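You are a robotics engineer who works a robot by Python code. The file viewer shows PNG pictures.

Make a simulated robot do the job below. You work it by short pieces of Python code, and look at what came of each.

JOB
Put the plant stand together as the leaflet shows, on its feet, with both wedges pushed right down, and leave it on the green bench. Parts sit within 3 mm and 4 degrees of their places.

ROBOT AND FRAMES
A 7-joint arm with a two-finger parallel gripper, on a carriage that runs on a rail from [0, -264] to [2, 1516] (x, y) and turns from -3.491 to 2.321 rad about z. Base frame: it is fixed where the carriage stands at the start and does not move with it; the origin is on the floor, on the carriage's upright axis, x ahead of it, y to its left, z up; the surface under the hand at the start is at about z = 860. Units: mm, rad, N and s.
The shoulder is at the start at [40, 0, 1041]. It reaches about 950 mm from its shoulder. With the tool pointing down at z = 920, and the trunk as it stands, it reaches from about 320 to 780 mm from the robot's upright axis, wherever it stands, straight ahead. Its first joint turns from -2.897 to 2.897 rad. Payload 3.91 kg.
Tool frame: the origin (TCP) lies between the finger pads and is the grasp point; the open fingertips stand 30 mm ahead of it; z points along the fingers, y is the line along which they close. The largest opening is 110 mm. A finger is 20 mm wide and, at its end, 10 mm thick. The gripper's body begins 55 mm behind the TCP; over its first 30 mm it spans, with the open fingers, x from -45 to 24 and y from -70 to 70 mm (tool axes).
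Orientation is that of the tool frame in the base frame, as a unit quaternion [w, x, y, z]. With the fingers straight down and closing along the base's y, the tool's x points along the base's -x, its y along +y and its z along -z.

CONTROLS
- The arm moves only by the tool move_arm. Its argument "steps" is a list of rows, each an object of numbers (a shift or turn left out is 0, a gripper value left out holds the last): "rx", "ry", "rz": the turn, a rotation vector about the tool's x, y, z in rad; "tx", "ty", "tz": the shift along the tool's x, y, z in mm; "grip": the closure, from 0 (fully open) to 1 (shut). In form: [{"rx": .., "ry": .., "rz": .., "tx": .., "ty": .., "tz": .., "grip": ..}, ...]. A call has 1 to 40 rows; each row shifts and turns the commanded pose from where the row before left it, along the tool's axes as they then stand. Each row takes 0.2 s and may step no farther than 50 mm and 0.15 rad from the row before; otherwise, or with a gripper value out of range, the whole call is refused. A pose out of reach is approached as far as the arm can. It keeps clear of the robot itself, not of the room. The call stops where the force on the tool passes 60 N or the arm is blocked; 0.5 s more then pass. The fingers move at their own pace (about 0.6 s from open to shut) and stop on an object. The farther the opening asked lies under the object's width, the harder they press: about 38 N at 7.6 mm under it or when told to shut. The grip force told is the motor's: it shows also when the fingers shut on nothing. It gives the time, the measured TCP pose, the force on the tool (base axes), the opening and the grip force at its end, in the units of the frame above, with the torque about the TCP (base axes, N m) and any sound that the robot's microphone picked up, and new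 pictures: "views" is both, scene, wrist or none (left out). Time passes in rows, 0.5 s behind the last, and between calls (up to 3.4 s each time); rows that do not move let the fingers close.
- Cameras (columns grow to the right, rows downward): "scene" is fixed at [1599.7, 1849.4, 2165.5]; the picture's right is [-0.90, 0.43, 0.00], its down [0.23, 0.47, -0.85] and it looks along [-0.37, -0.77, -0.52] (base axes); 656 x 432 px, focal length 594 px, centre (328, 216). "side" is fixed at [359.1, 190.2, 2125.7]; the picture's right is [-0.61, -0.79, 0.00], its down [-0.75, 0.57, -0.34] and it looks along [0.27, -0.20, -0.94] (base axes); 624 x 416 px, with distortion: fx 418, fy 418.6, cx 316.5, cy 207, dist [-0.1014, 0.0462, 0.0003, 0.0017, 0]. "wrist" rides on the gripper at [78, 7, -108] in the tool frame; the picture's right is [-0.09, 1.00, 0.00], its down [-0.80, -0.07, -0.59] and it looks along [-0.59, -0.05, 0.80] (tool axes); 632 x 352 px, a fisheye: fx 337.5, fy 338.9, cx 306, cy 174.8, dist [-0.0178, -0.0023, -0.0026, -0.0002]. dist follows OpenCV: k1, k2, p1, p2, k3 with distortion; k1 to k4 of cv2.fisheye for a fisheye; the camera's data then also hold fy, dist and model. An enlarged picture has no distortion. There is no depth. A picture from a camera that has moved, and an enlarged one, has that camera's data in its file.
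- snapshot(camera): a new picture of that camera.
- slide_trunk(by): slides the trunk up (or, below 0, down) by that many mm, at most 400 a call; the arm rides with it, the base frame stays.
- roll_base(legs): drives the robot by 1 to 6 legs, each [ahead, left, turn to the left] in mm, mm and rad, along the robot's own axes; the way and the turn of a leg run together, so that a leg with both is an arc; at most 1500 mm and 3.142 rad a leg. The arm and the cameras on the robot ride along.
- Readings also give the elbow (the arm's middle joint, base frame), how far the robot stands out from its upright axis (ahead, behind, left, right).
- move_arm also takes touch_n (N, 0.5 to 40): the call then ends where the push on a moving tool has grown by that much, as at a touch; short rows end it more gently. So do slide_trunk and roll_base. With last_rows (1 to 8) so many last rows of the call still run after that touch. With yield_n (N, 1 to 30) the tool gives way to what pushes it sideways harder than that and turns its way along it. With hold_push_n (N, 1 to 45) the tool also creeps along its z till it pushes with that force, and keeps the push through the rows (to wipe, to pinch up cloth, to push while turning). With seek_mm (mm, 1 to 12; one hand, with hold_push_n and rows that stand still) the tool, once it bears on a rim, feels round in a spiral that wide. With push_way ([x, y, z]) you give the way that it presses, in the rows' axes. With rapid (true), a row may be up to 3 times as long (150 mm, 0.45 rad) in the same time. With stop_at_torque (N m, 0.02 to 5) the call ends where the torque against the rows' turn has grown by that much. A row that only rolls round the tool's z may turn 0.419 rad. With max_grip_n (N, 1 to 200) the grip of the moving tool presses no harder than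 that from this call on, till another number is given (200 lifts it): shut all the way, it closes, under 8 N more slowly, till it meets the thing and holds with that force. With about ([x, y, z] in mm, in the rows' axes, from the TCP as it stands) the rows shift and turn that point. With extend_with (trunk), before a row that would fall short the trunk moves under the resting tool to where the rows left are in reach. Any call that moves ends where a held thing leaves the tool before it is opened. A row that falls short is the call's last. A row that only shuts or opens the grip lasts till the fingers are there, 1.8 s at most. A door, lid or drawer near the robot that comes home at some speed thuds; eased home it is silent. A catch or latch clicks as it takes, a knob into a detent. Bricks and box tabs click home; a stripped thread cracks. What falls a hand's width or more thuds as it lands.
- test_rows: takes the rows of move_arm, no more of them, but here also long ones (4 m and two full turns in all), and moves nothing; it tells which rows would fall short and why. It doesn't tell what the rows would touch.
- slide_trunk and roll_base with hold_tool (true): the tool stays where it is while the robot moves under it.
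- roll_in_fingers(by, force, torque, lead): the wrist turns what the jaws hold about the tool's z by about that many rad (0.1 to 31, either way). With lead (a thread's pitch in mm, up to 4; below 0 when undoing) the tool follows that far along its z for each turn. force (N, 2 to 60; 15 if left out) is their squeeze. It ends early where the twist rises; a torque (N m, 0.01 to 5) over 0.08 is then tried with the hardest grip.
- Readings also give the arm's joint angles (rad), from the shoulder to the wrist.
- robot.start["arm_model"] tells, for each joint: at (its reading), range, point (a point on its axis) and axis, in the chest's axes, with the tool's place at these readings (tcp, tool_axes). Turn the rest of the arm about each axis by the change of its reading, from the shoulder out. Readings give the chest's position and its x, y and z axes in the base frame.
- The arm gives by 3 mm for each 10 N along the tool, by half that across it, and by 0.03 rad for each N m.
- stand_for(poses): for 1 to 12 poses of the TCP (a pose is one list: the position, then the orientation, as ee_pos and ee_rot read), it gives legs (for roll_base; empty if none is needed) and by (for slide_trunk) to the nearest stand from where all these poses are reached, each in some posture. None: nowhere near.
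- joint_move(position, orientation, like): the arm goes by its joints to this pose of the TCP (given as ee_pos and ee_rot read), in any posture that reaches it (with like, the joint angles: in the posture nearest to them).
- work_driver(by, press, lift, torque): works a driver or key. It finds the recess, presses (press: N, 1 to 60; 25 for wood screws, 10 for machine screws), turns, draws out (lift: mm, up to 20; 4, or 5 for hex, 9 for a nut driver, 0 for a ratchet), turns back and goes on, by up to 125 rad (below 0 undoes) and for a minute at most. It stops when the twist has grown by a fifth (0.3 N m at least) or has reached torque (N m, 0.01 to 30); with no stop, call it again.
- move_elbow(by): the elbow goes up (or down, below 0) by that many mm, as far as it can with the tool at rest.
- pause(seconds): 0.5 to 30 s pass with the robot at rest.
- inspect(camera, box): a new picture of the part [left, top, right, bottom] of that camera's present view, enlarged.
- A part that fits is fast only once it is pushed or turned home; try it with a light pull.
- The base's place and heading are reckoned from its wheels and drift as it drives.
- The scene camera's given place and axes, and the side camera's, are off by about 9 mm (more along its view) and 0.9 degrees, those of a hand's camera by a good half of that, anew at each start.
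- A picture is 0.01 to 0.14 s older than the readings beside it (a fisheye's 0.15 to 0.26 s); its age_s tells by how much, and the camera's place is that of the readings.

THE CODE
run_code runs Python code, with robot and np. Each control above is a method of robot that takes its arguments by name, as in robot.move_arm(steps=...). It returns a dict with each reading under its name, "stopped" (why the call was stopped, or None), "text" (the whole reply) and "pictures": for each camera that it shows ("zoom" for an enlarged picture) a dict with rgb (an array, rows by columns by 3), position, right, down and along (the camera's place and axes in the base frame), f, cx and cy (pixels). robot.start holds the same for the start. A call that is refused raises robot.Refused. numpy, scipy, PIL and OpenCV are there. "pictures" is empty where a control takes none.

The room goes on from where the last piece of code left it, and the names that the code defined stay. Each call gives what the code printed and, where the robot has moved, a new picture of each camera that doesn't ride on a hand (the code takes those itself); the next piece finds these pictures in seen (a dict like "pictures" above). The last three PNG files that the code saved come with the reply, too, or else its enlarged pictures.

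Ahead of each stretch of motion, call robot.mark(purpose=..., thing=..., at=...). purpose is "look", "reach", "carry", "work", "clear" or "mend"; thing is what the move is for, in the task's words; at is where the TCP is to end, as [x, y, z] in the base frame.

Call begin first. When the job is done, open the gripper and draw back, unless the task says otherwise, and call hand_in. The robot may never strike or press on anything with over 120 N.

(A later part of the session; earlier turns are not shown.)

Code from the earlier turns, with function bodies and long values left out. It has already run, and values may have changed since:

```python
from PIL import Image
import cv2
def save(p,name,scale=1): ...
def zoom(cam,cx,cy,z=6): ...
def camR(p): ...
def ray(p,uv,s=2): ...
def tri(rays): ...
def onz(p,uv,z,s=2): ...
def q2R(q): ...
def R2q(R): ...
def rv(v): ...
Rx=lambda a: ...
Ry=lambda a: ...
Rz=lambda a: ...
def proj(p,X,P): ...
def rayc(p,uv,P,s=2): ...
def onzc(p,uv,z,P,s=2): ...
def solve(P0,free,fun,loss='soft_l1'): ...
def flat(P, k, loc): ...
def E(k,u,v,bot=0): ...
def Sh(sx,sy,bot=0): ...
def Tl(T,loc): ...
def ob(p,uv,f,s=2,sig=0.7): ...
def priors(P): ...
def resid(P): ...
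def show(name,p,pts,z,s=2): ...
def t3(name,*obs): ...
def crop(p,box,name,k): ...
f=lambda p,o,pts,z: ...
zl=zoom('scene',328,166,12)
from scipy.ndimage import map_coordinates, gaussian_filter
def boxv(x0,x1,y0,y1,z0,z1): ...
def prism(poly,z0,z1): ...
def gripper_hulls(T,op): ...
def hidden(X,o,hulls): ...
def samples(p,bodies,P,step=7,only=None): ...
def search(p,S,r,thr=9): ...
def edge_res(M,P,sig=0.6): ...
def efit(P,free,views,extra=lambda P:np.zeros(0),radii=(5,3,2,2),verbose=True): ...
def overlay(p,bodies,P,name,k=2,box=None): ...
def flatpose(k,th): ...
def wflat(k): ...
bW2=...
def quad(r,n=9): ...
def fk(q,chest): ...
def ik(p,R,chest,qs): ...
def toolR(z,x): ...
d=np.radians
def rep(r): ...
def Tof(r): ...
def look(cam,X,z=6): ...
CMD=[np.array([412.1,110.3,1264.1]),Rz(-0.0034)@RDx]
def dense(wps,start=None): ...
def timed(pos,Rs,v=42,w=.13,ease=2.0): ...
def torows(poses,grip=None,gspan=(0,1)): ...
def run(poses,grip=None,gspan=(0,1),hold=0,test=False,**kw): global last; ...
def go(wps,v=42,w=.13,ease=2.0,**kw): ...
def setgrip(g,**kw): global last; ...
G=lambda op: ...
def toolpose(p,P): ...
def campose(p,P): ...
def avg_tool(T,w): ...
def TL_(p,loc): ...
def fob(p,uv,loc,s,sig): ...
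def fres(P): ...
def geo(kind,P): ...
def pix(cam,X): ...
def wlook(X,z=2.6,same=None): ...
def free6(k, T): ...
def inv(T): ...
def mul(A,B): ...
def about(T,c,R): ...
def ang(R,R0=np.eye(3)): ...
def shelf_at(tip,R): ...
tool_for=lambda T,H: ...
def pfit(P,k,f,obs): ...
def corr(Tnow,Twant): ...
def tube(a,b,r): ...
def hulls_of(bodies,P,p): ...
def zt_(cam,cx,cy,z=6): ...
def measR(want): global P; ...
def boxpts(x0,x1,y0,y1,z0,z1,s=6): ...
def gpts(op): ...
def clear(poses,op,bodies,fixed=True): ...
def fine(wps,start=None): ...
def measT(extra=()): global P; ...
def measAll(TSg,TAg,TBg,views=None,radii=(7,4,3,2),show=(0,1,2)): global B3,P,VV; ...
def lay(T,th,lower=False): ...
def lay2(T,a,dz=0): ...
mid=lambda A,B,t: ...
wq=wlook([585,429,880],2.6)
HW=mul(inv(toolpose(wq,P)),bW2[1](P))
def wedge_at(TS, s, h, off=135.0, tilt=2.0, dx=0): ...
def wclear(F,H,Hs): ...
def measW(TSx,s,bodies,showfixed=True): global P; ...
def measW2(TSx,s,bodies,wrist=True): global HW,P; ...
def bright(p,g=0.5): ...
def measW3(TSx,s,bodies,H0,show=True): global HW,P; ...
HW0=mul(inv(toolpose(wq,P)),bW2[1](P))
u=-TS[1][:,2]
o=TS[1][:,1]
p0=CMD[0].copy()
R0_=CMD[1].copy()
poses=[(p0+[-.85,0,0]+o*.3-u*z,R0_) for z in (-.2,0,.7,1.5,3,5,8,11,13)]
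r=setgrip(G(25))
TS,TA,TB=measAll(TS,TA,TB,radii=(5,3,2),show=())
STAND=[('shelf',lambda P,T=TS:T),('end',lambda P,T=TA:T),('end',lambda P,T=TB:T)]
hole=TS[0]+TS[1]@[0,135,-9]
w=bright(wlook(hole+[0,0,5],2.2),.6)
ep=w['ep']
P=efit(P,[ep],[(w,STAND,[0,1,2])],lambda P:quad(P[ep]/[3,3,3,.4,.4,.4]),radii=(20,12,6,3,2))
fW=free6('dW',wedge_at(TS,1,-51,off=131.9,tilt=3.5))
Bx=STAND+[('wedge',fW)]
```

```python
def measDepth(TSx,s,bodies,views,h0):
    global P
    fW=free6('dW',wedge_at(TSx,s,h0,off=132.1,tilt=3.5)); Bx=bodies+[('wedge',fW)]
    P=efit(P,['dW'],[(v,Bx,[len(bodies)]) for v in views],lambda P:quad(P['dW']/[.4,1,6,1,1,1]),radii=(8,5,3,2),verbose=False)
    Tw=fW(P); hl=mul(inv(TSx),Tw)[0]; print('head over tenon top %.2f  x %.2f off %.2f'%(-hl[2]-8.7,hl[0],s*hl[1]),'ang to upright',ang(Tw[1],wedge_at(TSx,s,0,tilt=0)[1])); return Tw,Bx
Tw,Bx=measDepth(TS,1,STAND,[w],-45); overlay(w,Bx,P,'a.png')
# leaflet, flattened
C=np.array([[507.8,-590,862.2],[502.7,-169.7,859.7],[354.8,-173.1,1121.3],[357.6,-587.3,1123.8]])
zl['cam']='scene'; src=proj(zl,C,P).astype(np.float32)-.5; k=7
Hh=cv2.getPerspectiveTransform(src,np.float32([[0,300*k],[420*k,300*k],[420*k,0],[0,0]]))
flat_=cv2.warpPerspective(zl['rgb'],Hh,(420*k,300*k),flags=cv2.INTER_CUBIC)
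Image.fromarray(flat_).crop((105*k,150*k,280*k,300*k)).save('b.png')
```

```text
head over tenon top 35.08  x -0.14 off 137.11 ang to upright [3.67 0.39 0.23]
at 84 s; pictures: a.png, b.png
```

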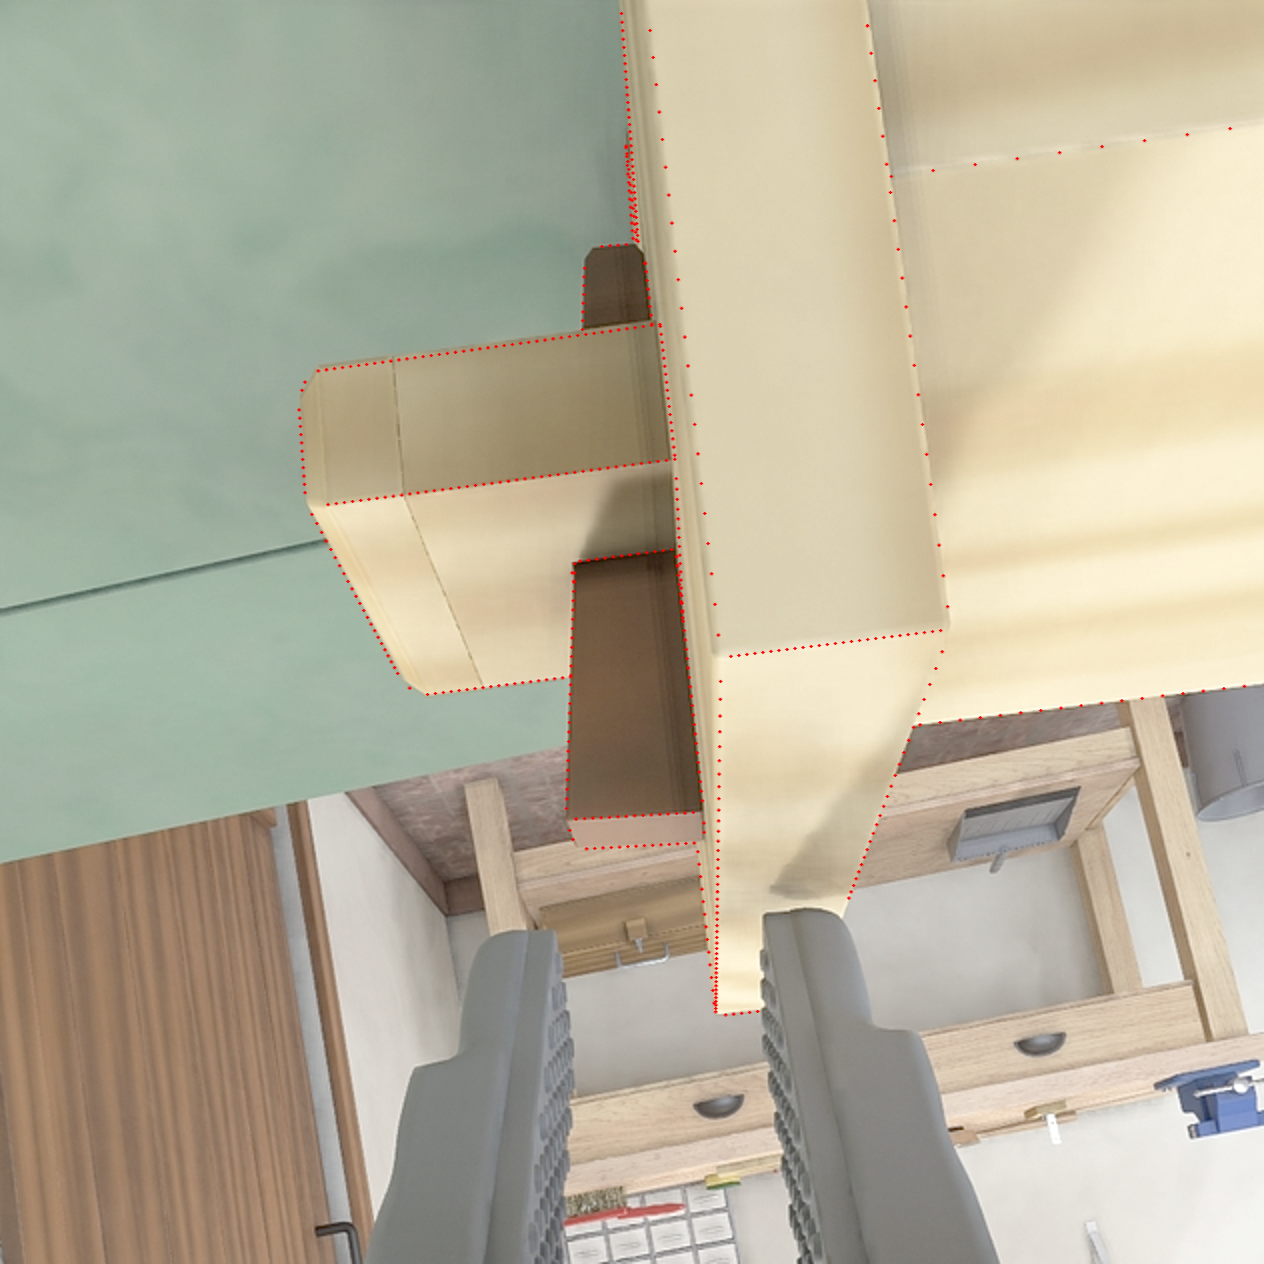

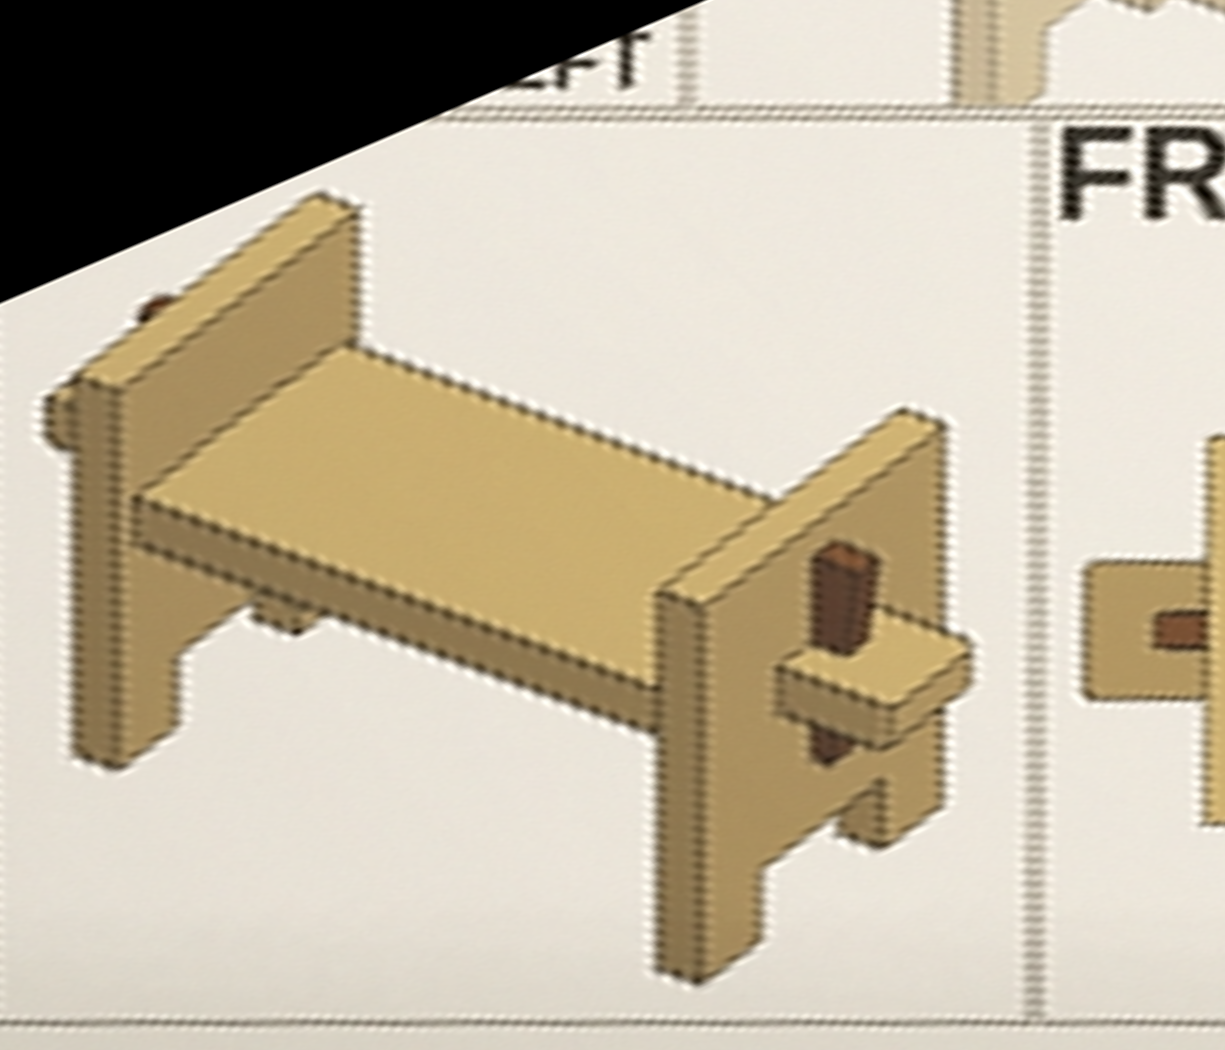

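```python
CMD[0]=toolpose(w,P)[0].copy()
u=-TS[1][:,2]; o=TS[1][:,1]; Rp=toolR(-u,[-1,0,0])
def ptip(TSx,s,h,off=143.0): return TSx[0]+s*TSx[1][:,1]*off-TSx[1][:,2]*(8.7+h)   # fingertip point over the tenon
tcp=lambda tip,R: tip-30*R[:,2]
Rm=mid(CMD[1],Rp,.5)
wps=[(tcp(ptip(TS,1,70),Rm)+[-3,0,0],Rm),(tcp(ptip(TS,1,60),Rp),Rp),(tcp(ptip(TS,1,50),Rp),Rp)]
WA=('wedge',lambda P,T=Tw:T)
clear(fine(wps),24,STAND+[WA]); clear([(tcp(ptip(TS,1,31),Rp),Rp)],0,STAND)
robot.mark(purpose='reach',thing='first wedge',at=wps[-1][0].tolist())
r=go(wps,grip=1,v=20)
w=bright(wlook(hole+[0,0,20],2.2),.6); ep=w['ep']
P=efit(P,[ep],[(w,STAND+[WA])],lambda P:quad(P[ep]/[3,3,3,.4,.4,.4]),radii=(20,12,6,3,2)); T=toolpose(w,P); print(T[0],CMD[0],ang(T[1],CMD[1]))
print('fingertip in shelf frame',mul(inv(TS),(T[0]+30*T[1][:,2],T[1]))[0]); overlay(w,STAND+[WA],P,'a.png')
```

```text
clearance {'fing': (2.5, 'end1', 57), 'body': (11.1, 'leaflet', 0), 'cam': (31.8, 'leaflet', 21)} of 59
clearance {'fing': (5.2, 'end1', 0), 'body': (68.5, 'end1', 0), 'cam': (83.6, 'leaflet', 0)} of 1
t 85.7 stopped: None | pos [562.1, -119.4, 1040.5] rot [-0.002, 0.003, 0.999, 0.042] | F [-0.1, -0.1, 0.0] M [0.02, 0.0, 0.03] | open 0.2 29.4 | q [0.635, 0.988, -0.199, 0.887, 0.232, 1.346, -0.801]
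  meas-cmd [ 0.6 -1.2  2.4] [-0.32  0.2  -0.34] deg
n 274 med|e| px 0.1 [274]
  e25 [ 0.16 -0.15  0.77  0.11 -0.14 -0.04] +- [0.14 0.07 0.17 0.05 0.07 0.05]
[ 562.35 -118.71 1041.31] [ 561.52 -118.16 1038.11] [-0.18  0.02 -0.39]
fingertip in shelf frame [  0.84 143.36 -61.95]
at 86 s; pictures: scene, side, a.png
```

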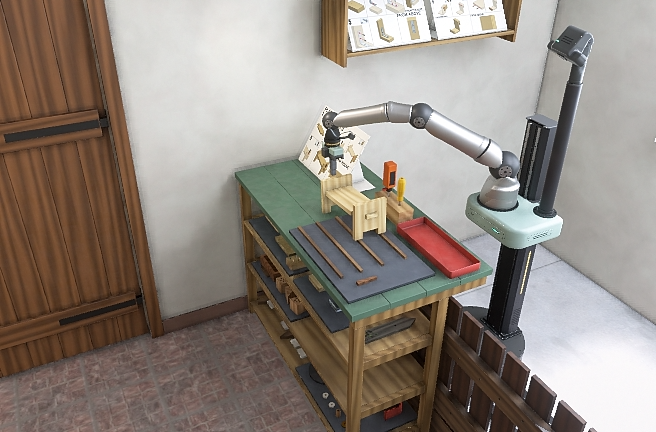

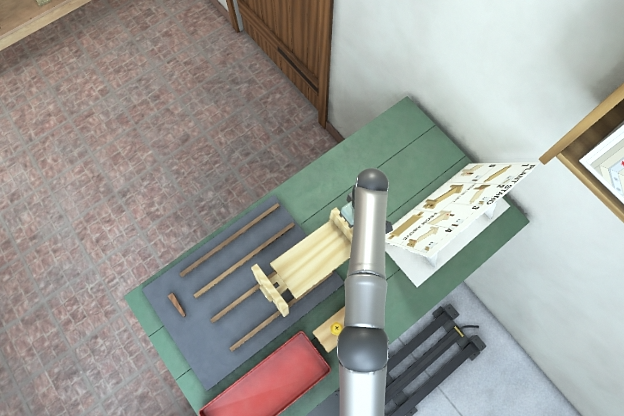

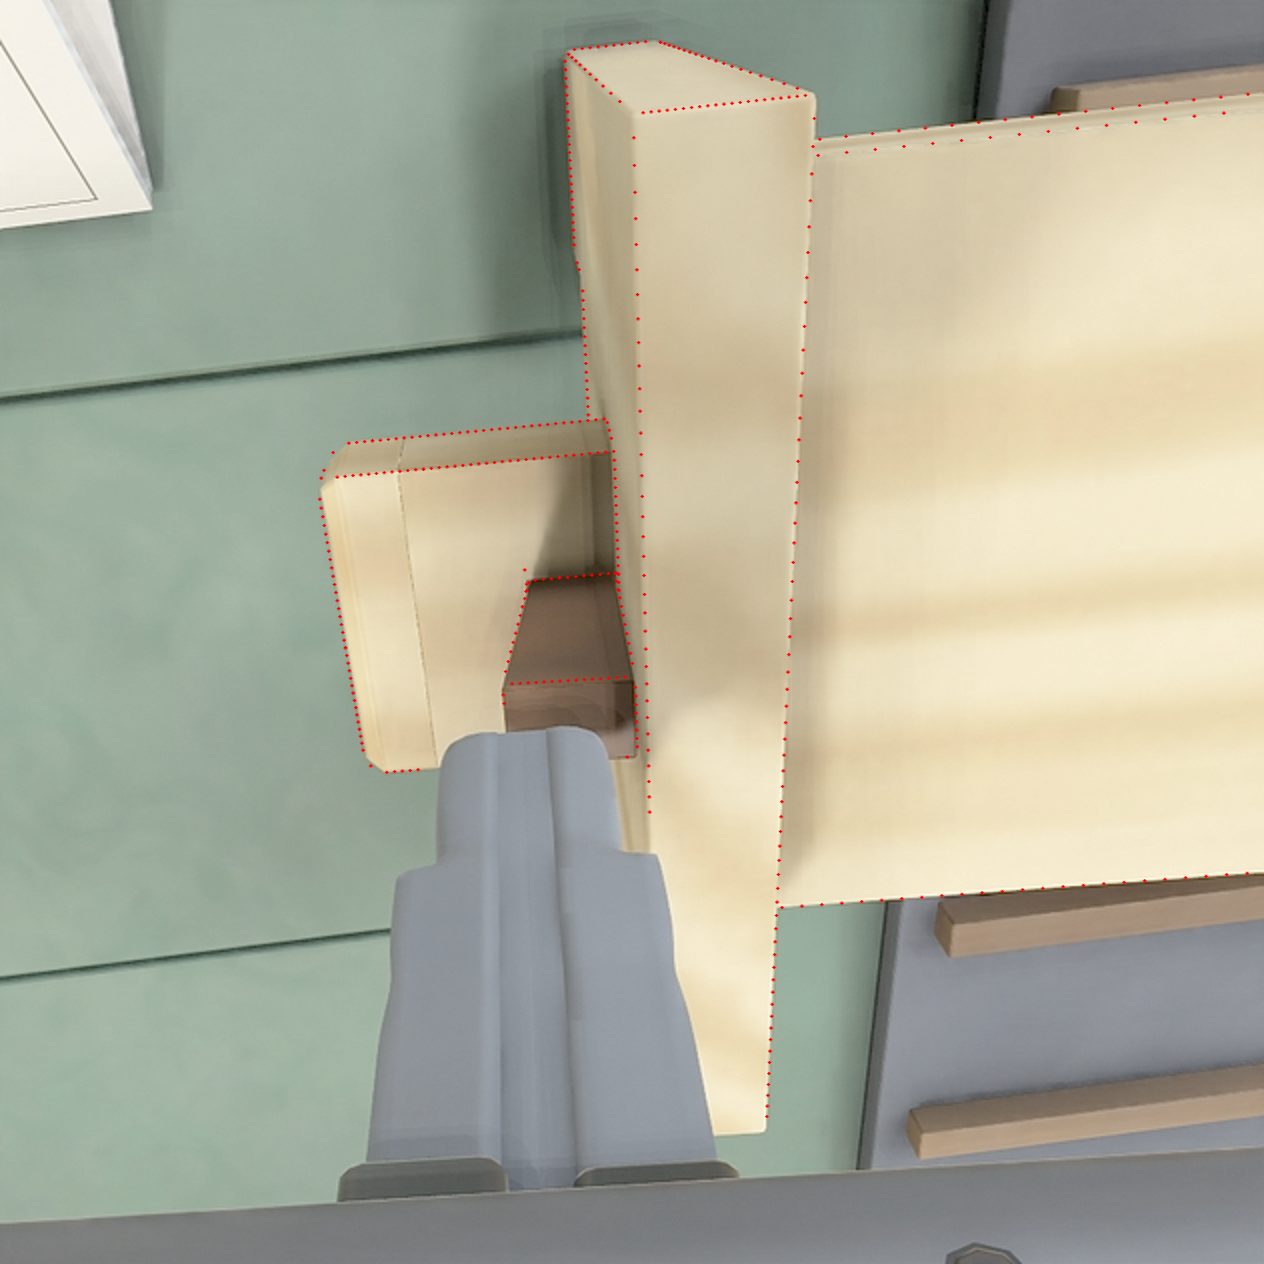

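```python
CMD[0]=T[0].copy()
robot.mark(purpose='work',thing='first wedge',at=tcp(ptip(TS,1,32,141.3),Rp).tolist())
r=go([(tcp(ptip(TS,1,47,141.5),Rp),Rp),(tcp(ptip(TS,1,37,141.3),Rp),Rp)],v=7,ease=1)
r=robot.move_arm(steps=[{'tz':0.0}]*8,hold_push_n=25); last=r; print(r['text'])
TS,TA,TB=measAll(TS,TA,TB,radii=(5,3,2),show=(0,))
STAND=[('shelf',lambda P,T=TS:T),('end',lambda P,T=TA:T),('end',lambda P,T=TB:T)]
w=bright(wlook(hole+[0,0,20],2.2),.6); ep=w['ep']
P=efit(P,[ep],[(w,STAND)],lambda P:quad(P[ep]/[3,3,3,.4,.4,.4]),radii=(20,12,6,3,2)); T=toolpose(w,P)
print('fingertip in shelf frame',mul(inv(TS),(T[0]+30*T[1][:,2],T[1]))[0])
Tw,Bx=measDepth(TS,1,STAND,[w],-48); overlay(w,Bx,P,'b.png')
```

```text
t 86.8 stopped: None | pos [560.9, -114.2, 1023.6] rot [-0.002, 0.003, 0.999, 0.043] | F [0.6, 0.4, -0.9] M [0.03, -0.01, 0.01] | open 0.2 29.0 | q [0.63, 0.986, -0.195, 0.935, 0.234, 1.297, -0.805]
  meas-cmd [-0.6  1.1 -1.7] [-0.21  0.2  -0.34] deg
t: 88.6
ee_pos: [562.0, -113.5, 1018.4]
ee_rot: [0.001, 0.002, 0.999, 0.043]
ft_force: [-2.0, -0.4, 24.7]
mean force: [-1.37, -0.49, 17.36]
wrist_torque: [0.29, 0.09, 0.03]
opening: 0.2
gripper_force: 29.9
joint angles: [0.632, 0.995, -0.192, 0.941, 0.236, 1.281, -0.806]
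elbow: [311.1, 111.7, 1311.8]
joints allow a turn about the tool's z of: [4.014, -2.443]
trunk travel left (down, up): [-578.0, 12.0]
robot x, y, heading: [1.2, 318.5, 0.008]
stands out: [613.0, 209.0, 1408.0, 793.0]
chest position: [-0.8, 319.1, 1133.6]
chest axes: [[1.0, 0.0034, 0.0014], [-0.0034, 1.0, -0.0009], [-0.0014, 0.0009, 1.0]]
A in shelf [ -0.4 119.1  -0.4] [-0.41  0.   -0.3 ] at [561.1 -86.9 952.1] feet edge [561.  -70.1 858.8]
B in shelf [  -0.7 -151.8    0. ] [-1.29  0.25 -0.41] at [561.  183.  976.1] feet edge [561.3 198.4 882.6]
shelf [561.5  31.8 962.5] [ 5.18  0.03 -0.03] nudges [ 0.  -0.4 -0.1  0.  -0.  -0. ] [-0.1 -0.3 -0.3 -0.4  0.1  0.3] [-0.2 -0.2 -0.2  0.1 -0.1  0. ]
n 239 med|e| px 0.09 [239]
  e26 [-1.18 -1.26 -1.28 -0.18 -0.63 -0.02] +- [0.11 0.06 0.15 0.05 0.11 0.05]
fingertip in shelf frame [ -0.57 140.83 -37.06]
head over tenon top 30.12  x -0.04 off 136.90 ang to upright [ 3.35  0.12 -0.02]
at 89 s; pictures: scene, side, a.png, b.png
```

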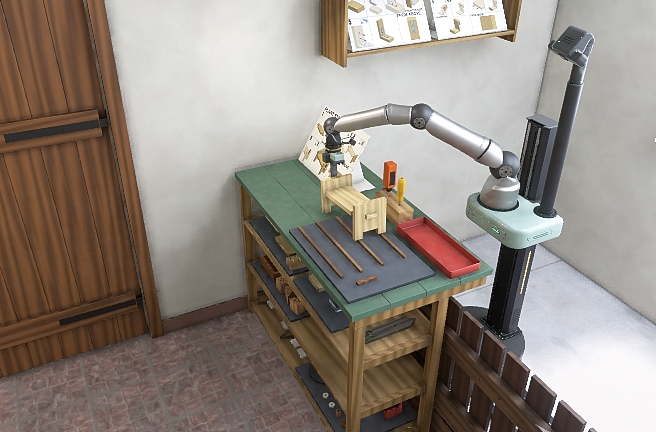

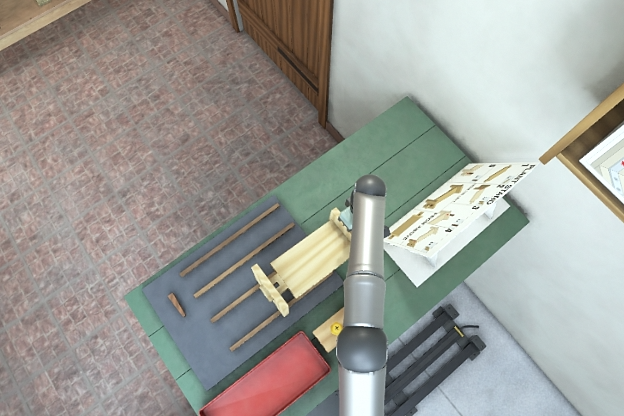

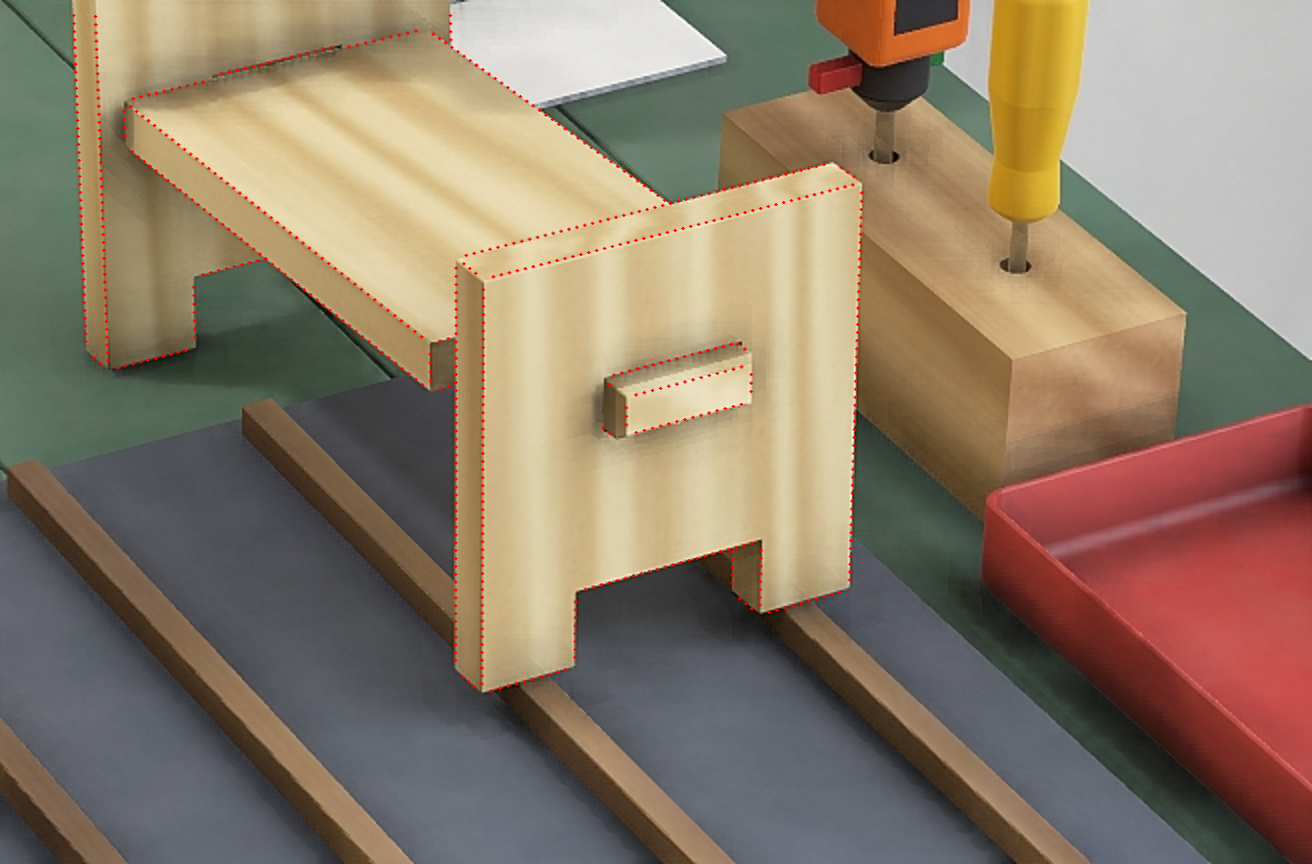

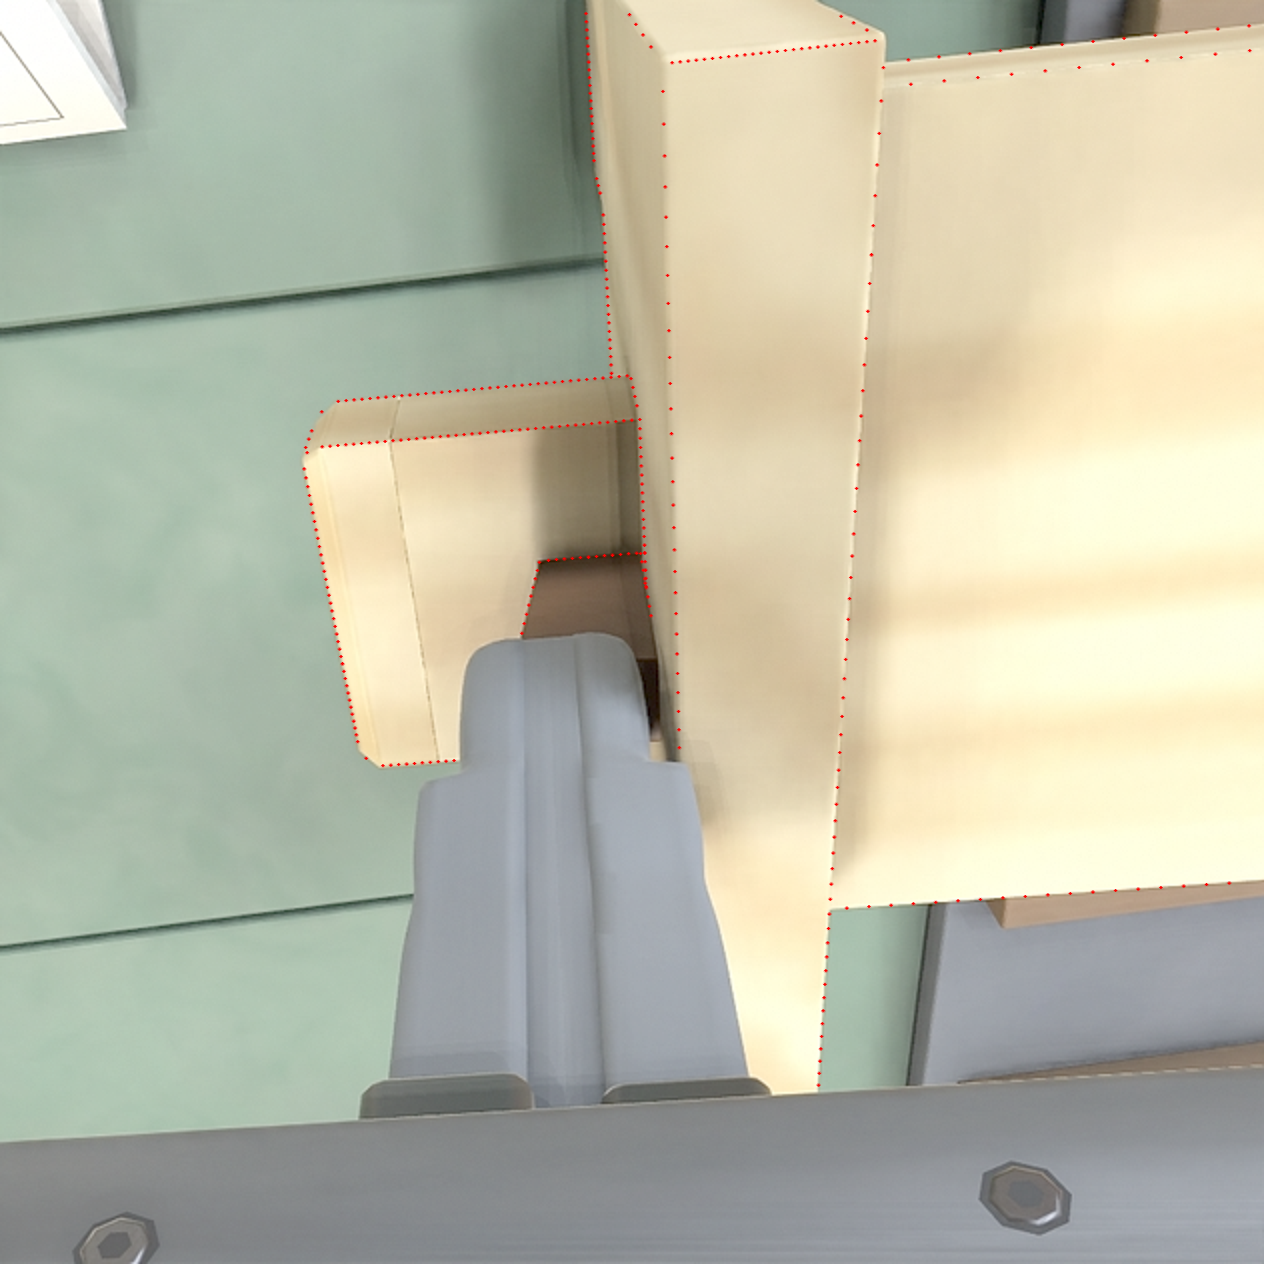

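```python
CMD[0]=T[0]+7*CMD[1][:,2]
robot.mark(purpose='clear',thing='first wedge',at=tcp(ptip(TS,1,62,141.3),Rp).tolist())
r=go([(tcp(ptip(TS,1,62,141.3),Rp),Rp)],v=16,ease=1)
TS,TA,TB=measAll(TS,TA,TB,radii=(5,3,2),show=())
STAND=[('shelf',lambda P,T=TS:T),('end',lambda P,T=TA:T),('end',lambda P,T=TB:T)]
w=bright(wlook(hole+[0,0,20],2.2),.6); ep=w['ep']
P=efit(P,[ep],[(w,STAND)],lambda P:quad(P[ep]/[3,3,3,.4,.4,.4]),radii=(20,12,6,3,2)); T=toolpose(w,P); print(T[0],CMD[0],ang(T[1],CMD[1]))
wz=bright(wlook(hole+[0,0,20],6,same=w),.6)
Tw,Bx=measDepth(TS,1,STAND,[w,wz],-50); overlay(wz,Bx,P,'b.png')
a2=look('side',Tw[0]); overlay(a2,Bx,P,'a.png')
```

```text
t 89.9 stopped: None | pos [561.7, -117.0, 1045.0] rot [-0.001, 0.003, 0.999, 0.043] | F [-0.6, 0.1, -0.9] M [0.0, 0.0, -0.01] | open 0.2 30.2 | q [0.635, 0.977, -0.194, 0.89, 0.227, 1.349, -0.798]
  meas-cmd [ 0.2  1.  -5. ] [-0.21  0.09 -0.34] deg
A in shelf [ -0.4 119.   -0.4] [-0.51 -0.03 -0.24] at [561.2 -86.8 952.2] feet edge [561.  -70.2 858.9]
B in shelf [  -0.3 -153.6    0.1] [-2.31  0.14 -0.34] at [561.2 184.8 976.3] feet edge [561.3 198.4 882.4]
shelf [561.5  31.8 962.5] [5.16 0.03 0.02] nudges [ 0.  0.  0. -0. -0.  0.] [ 0.1  0.1  0.1 -0.1  0.  -0. ] [ 0.2  1.7  0.1 -1.   0.1 -0. ]
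n 276 med|e| px 0.18 [276]
  e27 [-0.13 -0.22 -0.21 -0.21 -0.12  0.01] +- [0.16 0.08 0.17 0.05 0.09 0.05]
[ 562.09 -117.57 1044.85] [ 561.53 -117.99 1050.02] [-0.46 -0.05 -0.31]
head over tenon top 27.22  x 0.79 off 136.71 ang to upright [3.33 0.63 0.41]
at 90 s; pictures: scene, side, b.png, a.png
```

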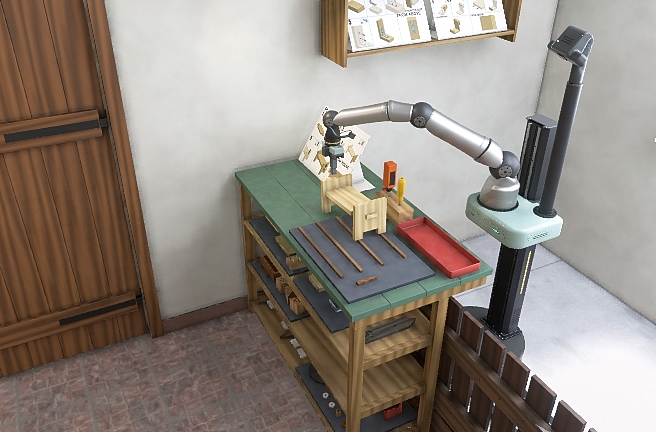

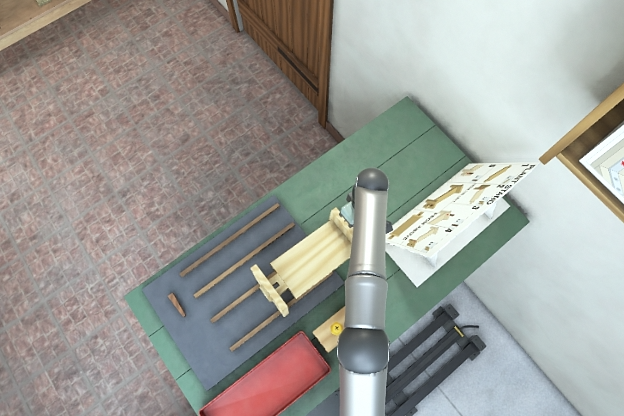

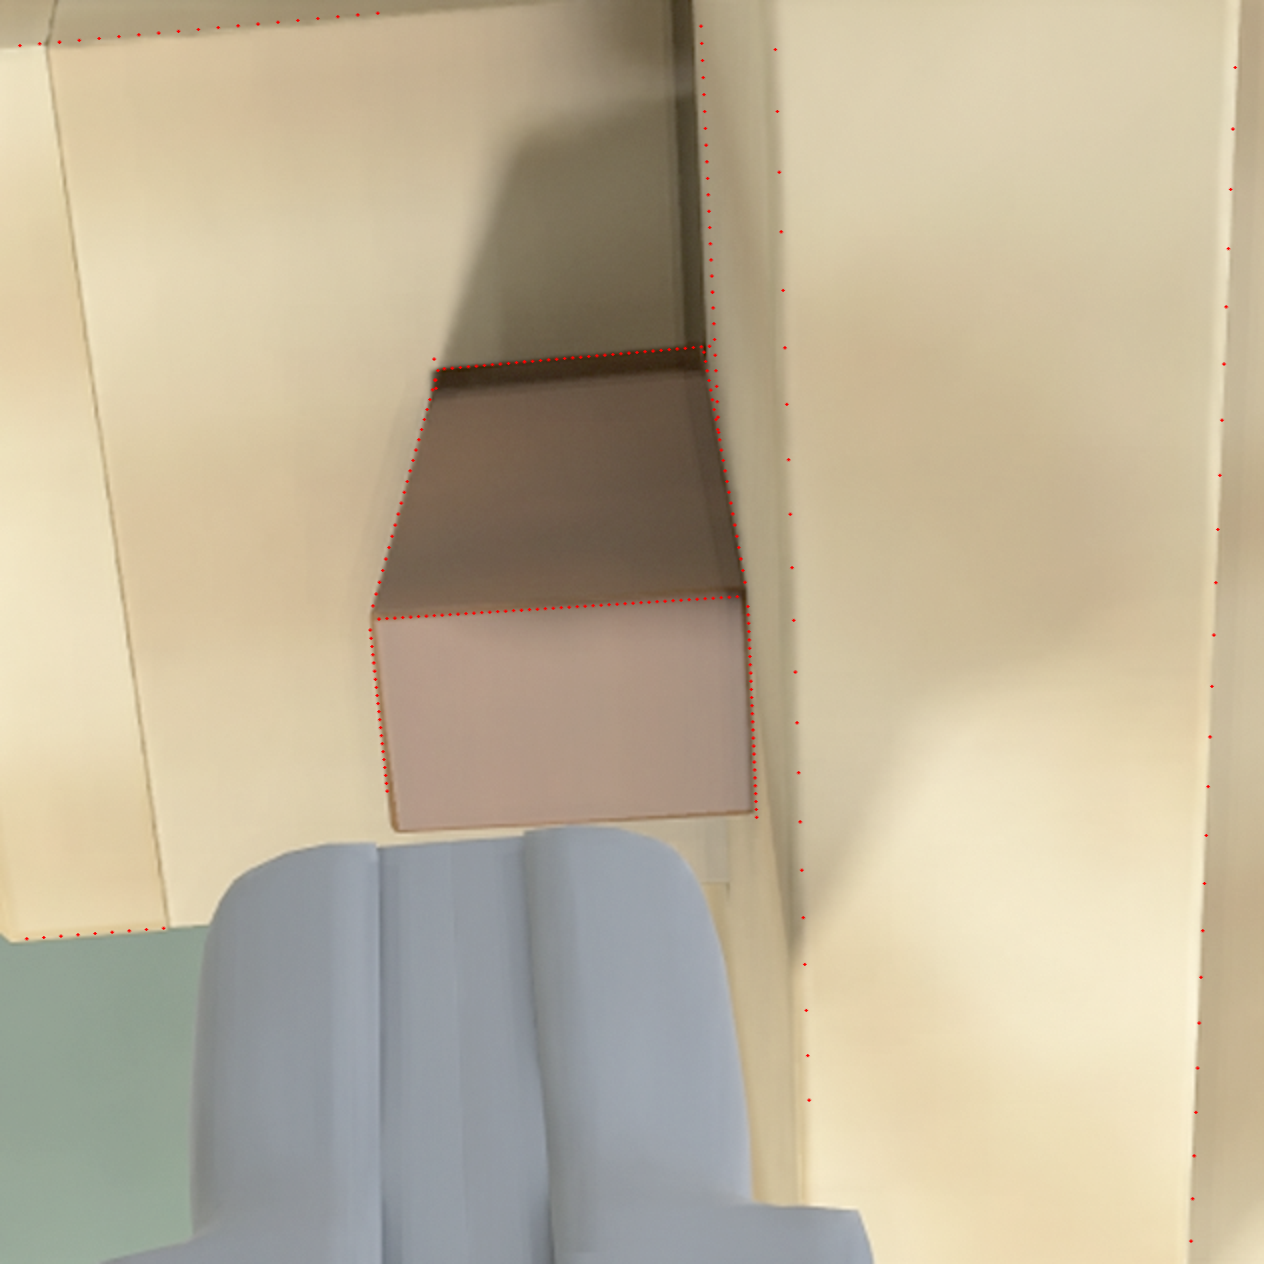

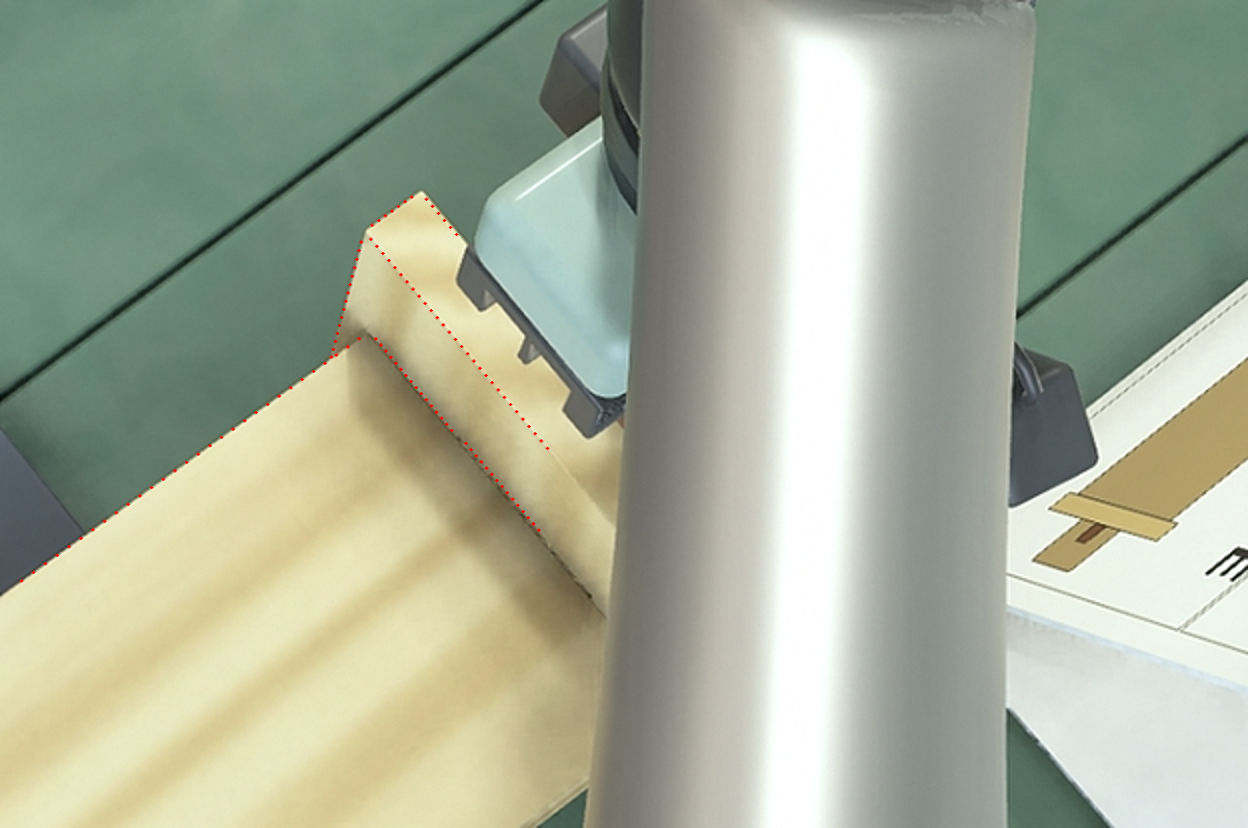

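```python
FL=np.array(Image.fromarray(flat_).crop((105*k,150*k,280*k,300*k)))
# drawing frame: X across, Y along (toward the near end), Z up from the mortise's middle
pts3=np.array([(-70,128,55.5),(-70,110,55.5),(70,128,55.5),(70,110,55.5),(-70,128,-94.5),(-70,110,-94.5),(70,128,-94.5),(-70,-110,55.5),(-70,-128,55.5),(70,-110,55.5),(70,-128,55.5),(-70,-110,-94.5),(-70,-128,-94.5),(-60,-110,9),(60,-110,9),(-25,128,9),(-25,128,-9)],float)
pts2=np.array([(703,604),(659,590),(944,425),(903,410),(700,982),(657,968),(942,803),(120,387),(78,376),(358,207),(320,193),(117,767),(75,753),(137,497),(344,343),(779,668),(779,712)],float)
A_=np.linalg.lstsq(np.c_[pts3,np.ones(len(pts3))],pts2,rcond=None)[0]; print(A_,np.abs(np.c_[pts3,np.ones(len(pts3))]@A_-pts2).max(0))
from scipy.ndimage import gaussian_filter as gf
gray=gf(FL.astype(float).sum(2),1.5)
def lines(hh):
    u=np.array([0,np.sin(d(3.5)),np.cos(d(3.5))]); y=np.array([0,u[2],-u[1]]); c=np.array([0,128,9+hh])+y*8.85
    h=[c+sy*8.85*y+[sx*6,0,0] for sx,sy in ((-1,-1),(-1,1),(1,1),(1,-1))]; t=[c-80*u+sy*3.4*y+[sx*6,0,0] for sx,sy in ((-1,-1),(-1,1),(1,1),(1,-1))]
    return [(h[i],h[(i+1)%4]) for i in range(4)],[(t[0],t[1]),(t[1],t[2])]
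pj=lambda X:np.r_[X,1]@A_
for hh in np.arange(26,37,1.):
    Hd,Tp=lines(hh); v=[np.mean([map_coordinates(gray,[[pj(a+(b-a)*s)[1]],[pj(a+(b-a)*s)[0]]],order=1)[0] for a,b in L for s in np.linspace(.1,.9,9)]) for L in (Hd,Hd[:2],Hd[2:],Tp)]; print(hh,np.round(v))
ims=[]
for hh in (28.5,31,33):
    im=cv2.resize(FL,None,fx=3,fy=3,interpolation=cv2.INTER_CUBIC); Hd,Tp=lines(hh)
    for a,b in Hd+Tp+[(np.array([-6,128,9.]),np.array([-6,142,9.])),(np.array([-6,142,9.]),np.array([6,142,9.])),(np.array([-70,128,55.5]),np.array([70,128,55.5])),(np.array([-25,128,9.]),np.array([-25,170,9.]))]: cv2.line(im,tuple((pj(a)*3).astype(int).tolist()),tuple((pj(b)*3).astype(int).tolist()),(0,255,255),1,cv2.LINE_AA)
    ims.append(im[1500:2400,2310:2730])
Image.fromarray(np.hstack(ims)).save('a.png')
```

```text
[[  1.72  -1.29]
 [  2.45   0.91]
 [  0.02  -2.52]
 [509.53 539.71]] [3.95 3.31]
26.0 [202. 202. 202. 410.]
27.0 [205. 199. 212. 411.]
28.0 [211. 199. 223. 414.]
29.0 [216. 201. 232. 420.]
30.0 [216. 202. 230. 426.]
31.0 [208. 197. 218. 415.]
32.0 [197. 187. 207. 373.]
33.0 [199. 181. 217. 303.]
34.0 [225. 191. 260. 232.]
35.0 [270. 215. 326. 186.]
36.0 [314. 241. 388. 173.]
at 90 s; pictures: a.png
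```

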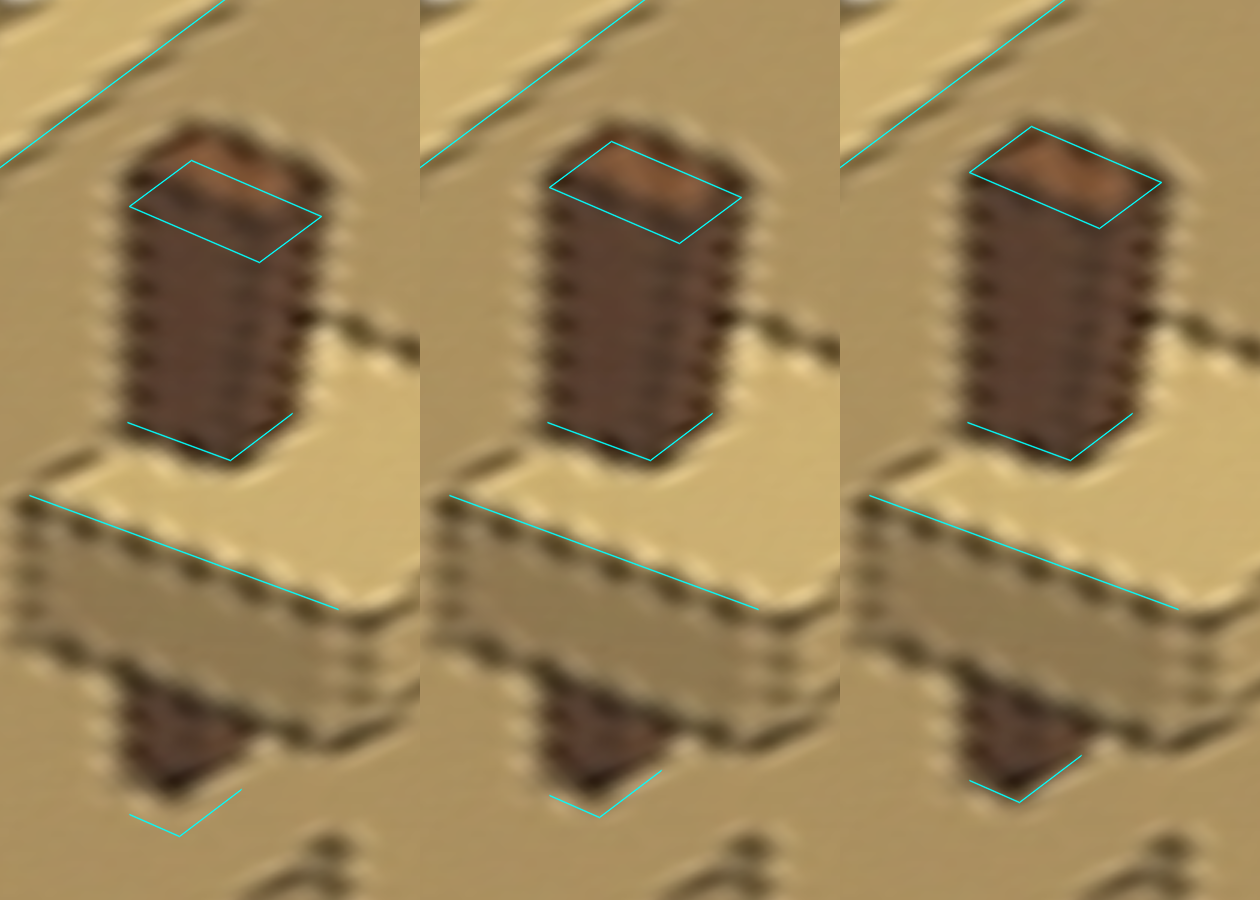

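```python
def flatten(p,k=10):
    src=proj(p,C,P).astype(np.float32)-.5
    Hh=cv2.getPerspectiveTransform(src,np.float32([[0,300*k],[420*k,300*k],[420*k,0],[0,0]]))
    Hh=np.array([[1,0,-105*k],[0,1,-150*k],[0,0,1.]])@Hh
    return cv2.warpPerspective(p['rgb'],Hh,(175*k,150*k),flags=cv2.INTER_CUBIC).astype(float)
acc=[]; rng=np.random.default_rng(0)
for i in range(14):
    z=rng.uniform(5.6,7.5); p=zoom('scene',322+rng.uniform(-8,8),163+rng.uniform(-6,6),z); acc.append(flatten(p))
Fm=np.mean(acc,0); Image.fromarray(Fm.clip(0,255).astype(np.uint8)).crop((880,540,1440,1440)).resize((840,1350),Image.BICUBIC).save('a.png')
g=gf(Fm.sum(2),1.0); kk=10/7
segs=[((-70,128,55.5),(70,128,55.5)),((-70,110,55.5),(0,110,55.5)),((-70,128,55.5),(-70,128,-94.5)),((-70,110,55.5),(-70,110,-94.5)),((70,128,55.5),(70,128,-94.5)),((-70,128,-94.5),(-35,128,-94.5)),((35,128,-94.5),(70,128,-94.5)),((-35,128,-66.5),(35,128,-66.5)),((-25,128,9),(-25,170,9)),((-25,128,-9),(-25,170,-9)),((25,145,9),(25,170,9)),((-70,-110,55.5),(70,-110,55.5)),((-70,-110,55.5),(-70,-110,-94.5)),((-60,-110,9),(-60,100,9)),((-60,-110,-9),(-60,100,-9)),((-60,-110,9),(60,-110,9)),((-70,110,55.5),(-70,128,55.5)),((70,-110,55.5),(70,-110,20))]
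def dark(A,L,n=25):
    X=np.array([np.array(a)+(np.array(b)-np.array(a))*s for a,b in L for s in np.linspace(.1,.9,n)]); U=np.c_[X,np.ones(len(X))]@A
    return map_coordinates(g,[U[:,1],U[:,0]],order=1)
g=gf(Fm.sum(2),1.5)-gf(Fm.sum(2),6)
from scipy.optimize import minimize
sc=np.array([[.01,.01]]*3+[[1,1]]); x=minimize(lambda x:dark(A_*kk+x.reshape(4,2)*sc,segs).mean(),np.zeros(8),method='Powell').x; A2=A_*kk+x.reshape(4,2)*sc; print(A2/kk)
for hh in np.arange(30,36.1,.5):
    Hd,Tp=lines(hh); print(hh,[round(dark(A2,L).mean(),1) for L in (Hd,Hd[:2],Hd[2:],Tp)])
im=cv2.resize(Fm.clip(0,255).astype(np.uint8),None,fx=3,fy=3,interpolation=cv2.INTER_CUBIC); Hd,Tp=lines(33)
for a,b in Hd+Tp+segs: cv2.line(im,tuple(((np.r_[a,1]@A2+.5)*3).astype(int).tolist()),tuple(((np.r_[b,1]@A2+.5)*3).astype(int).tolist()),(0,255,255),1,cv2.LINE_AA)
Image.fromarray(im[2150:3400,3200:4250]).save('b.png')
```

```text
[[  1.71  -1.28]
 [  2.46   0.9 ]
 [  0.    -2.5 ]
 [505.69 541.64]]
30.0 [np.float64(-2.8), np.float64(-3.0), np.float64(-2.5), np.float64(22.3)]
30.5 [np.float64(-4.0), np.float64(-3.4), np.float64(-4.5), np.float64(27.1)]
31.0 [np.float64(-5.8), np.float64(-4.2), np.float64(-7.4), np.float64(29.9)]
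31.5 [np.float64(-8.6), np.float64(-5.7), np.float64(-11.5), np.float64(29.2)]
32.0 [np.float64(-12.4), np.float64(-8.1), np.float64(-16.8), np.float64(24.1)]
32.5 [np.float64(-17.2), np.float64(-11.4), np.float64(-23.0), np.float64(14.3)]
33.0 [np.float64(-22.0), np.float64(-15.0), np.float64(-29.0), np.float64(0.6)]
33.5 [np.float64(-25.5), np.float64(-18.0), np.float64(-33.0), np.float64(-14.8)]
34.0 [np.float64(-26.5), np.float64(-19.6), np.float64(-33.4), np.float64(-29.0)]
34.5 [np.float64(-24.1), np.float64(-19.1), np.float64(-29.1), np.float64(-39.4)]
35.0 [np.float64(-18.2), np.float64(-16.3), np.float64(-20.1), np.float64(-44.3)]
35.5 [np.float64(-9.9), np.float64(-11.7), np.float64(-8.1), np.float64(-43.6)]
36.0 [np.float64(-0.9), np.float64(-6.5), np.float64(4.6), np.float64(-38.2)]
at 90 s; pictures: a.png, b.png
```

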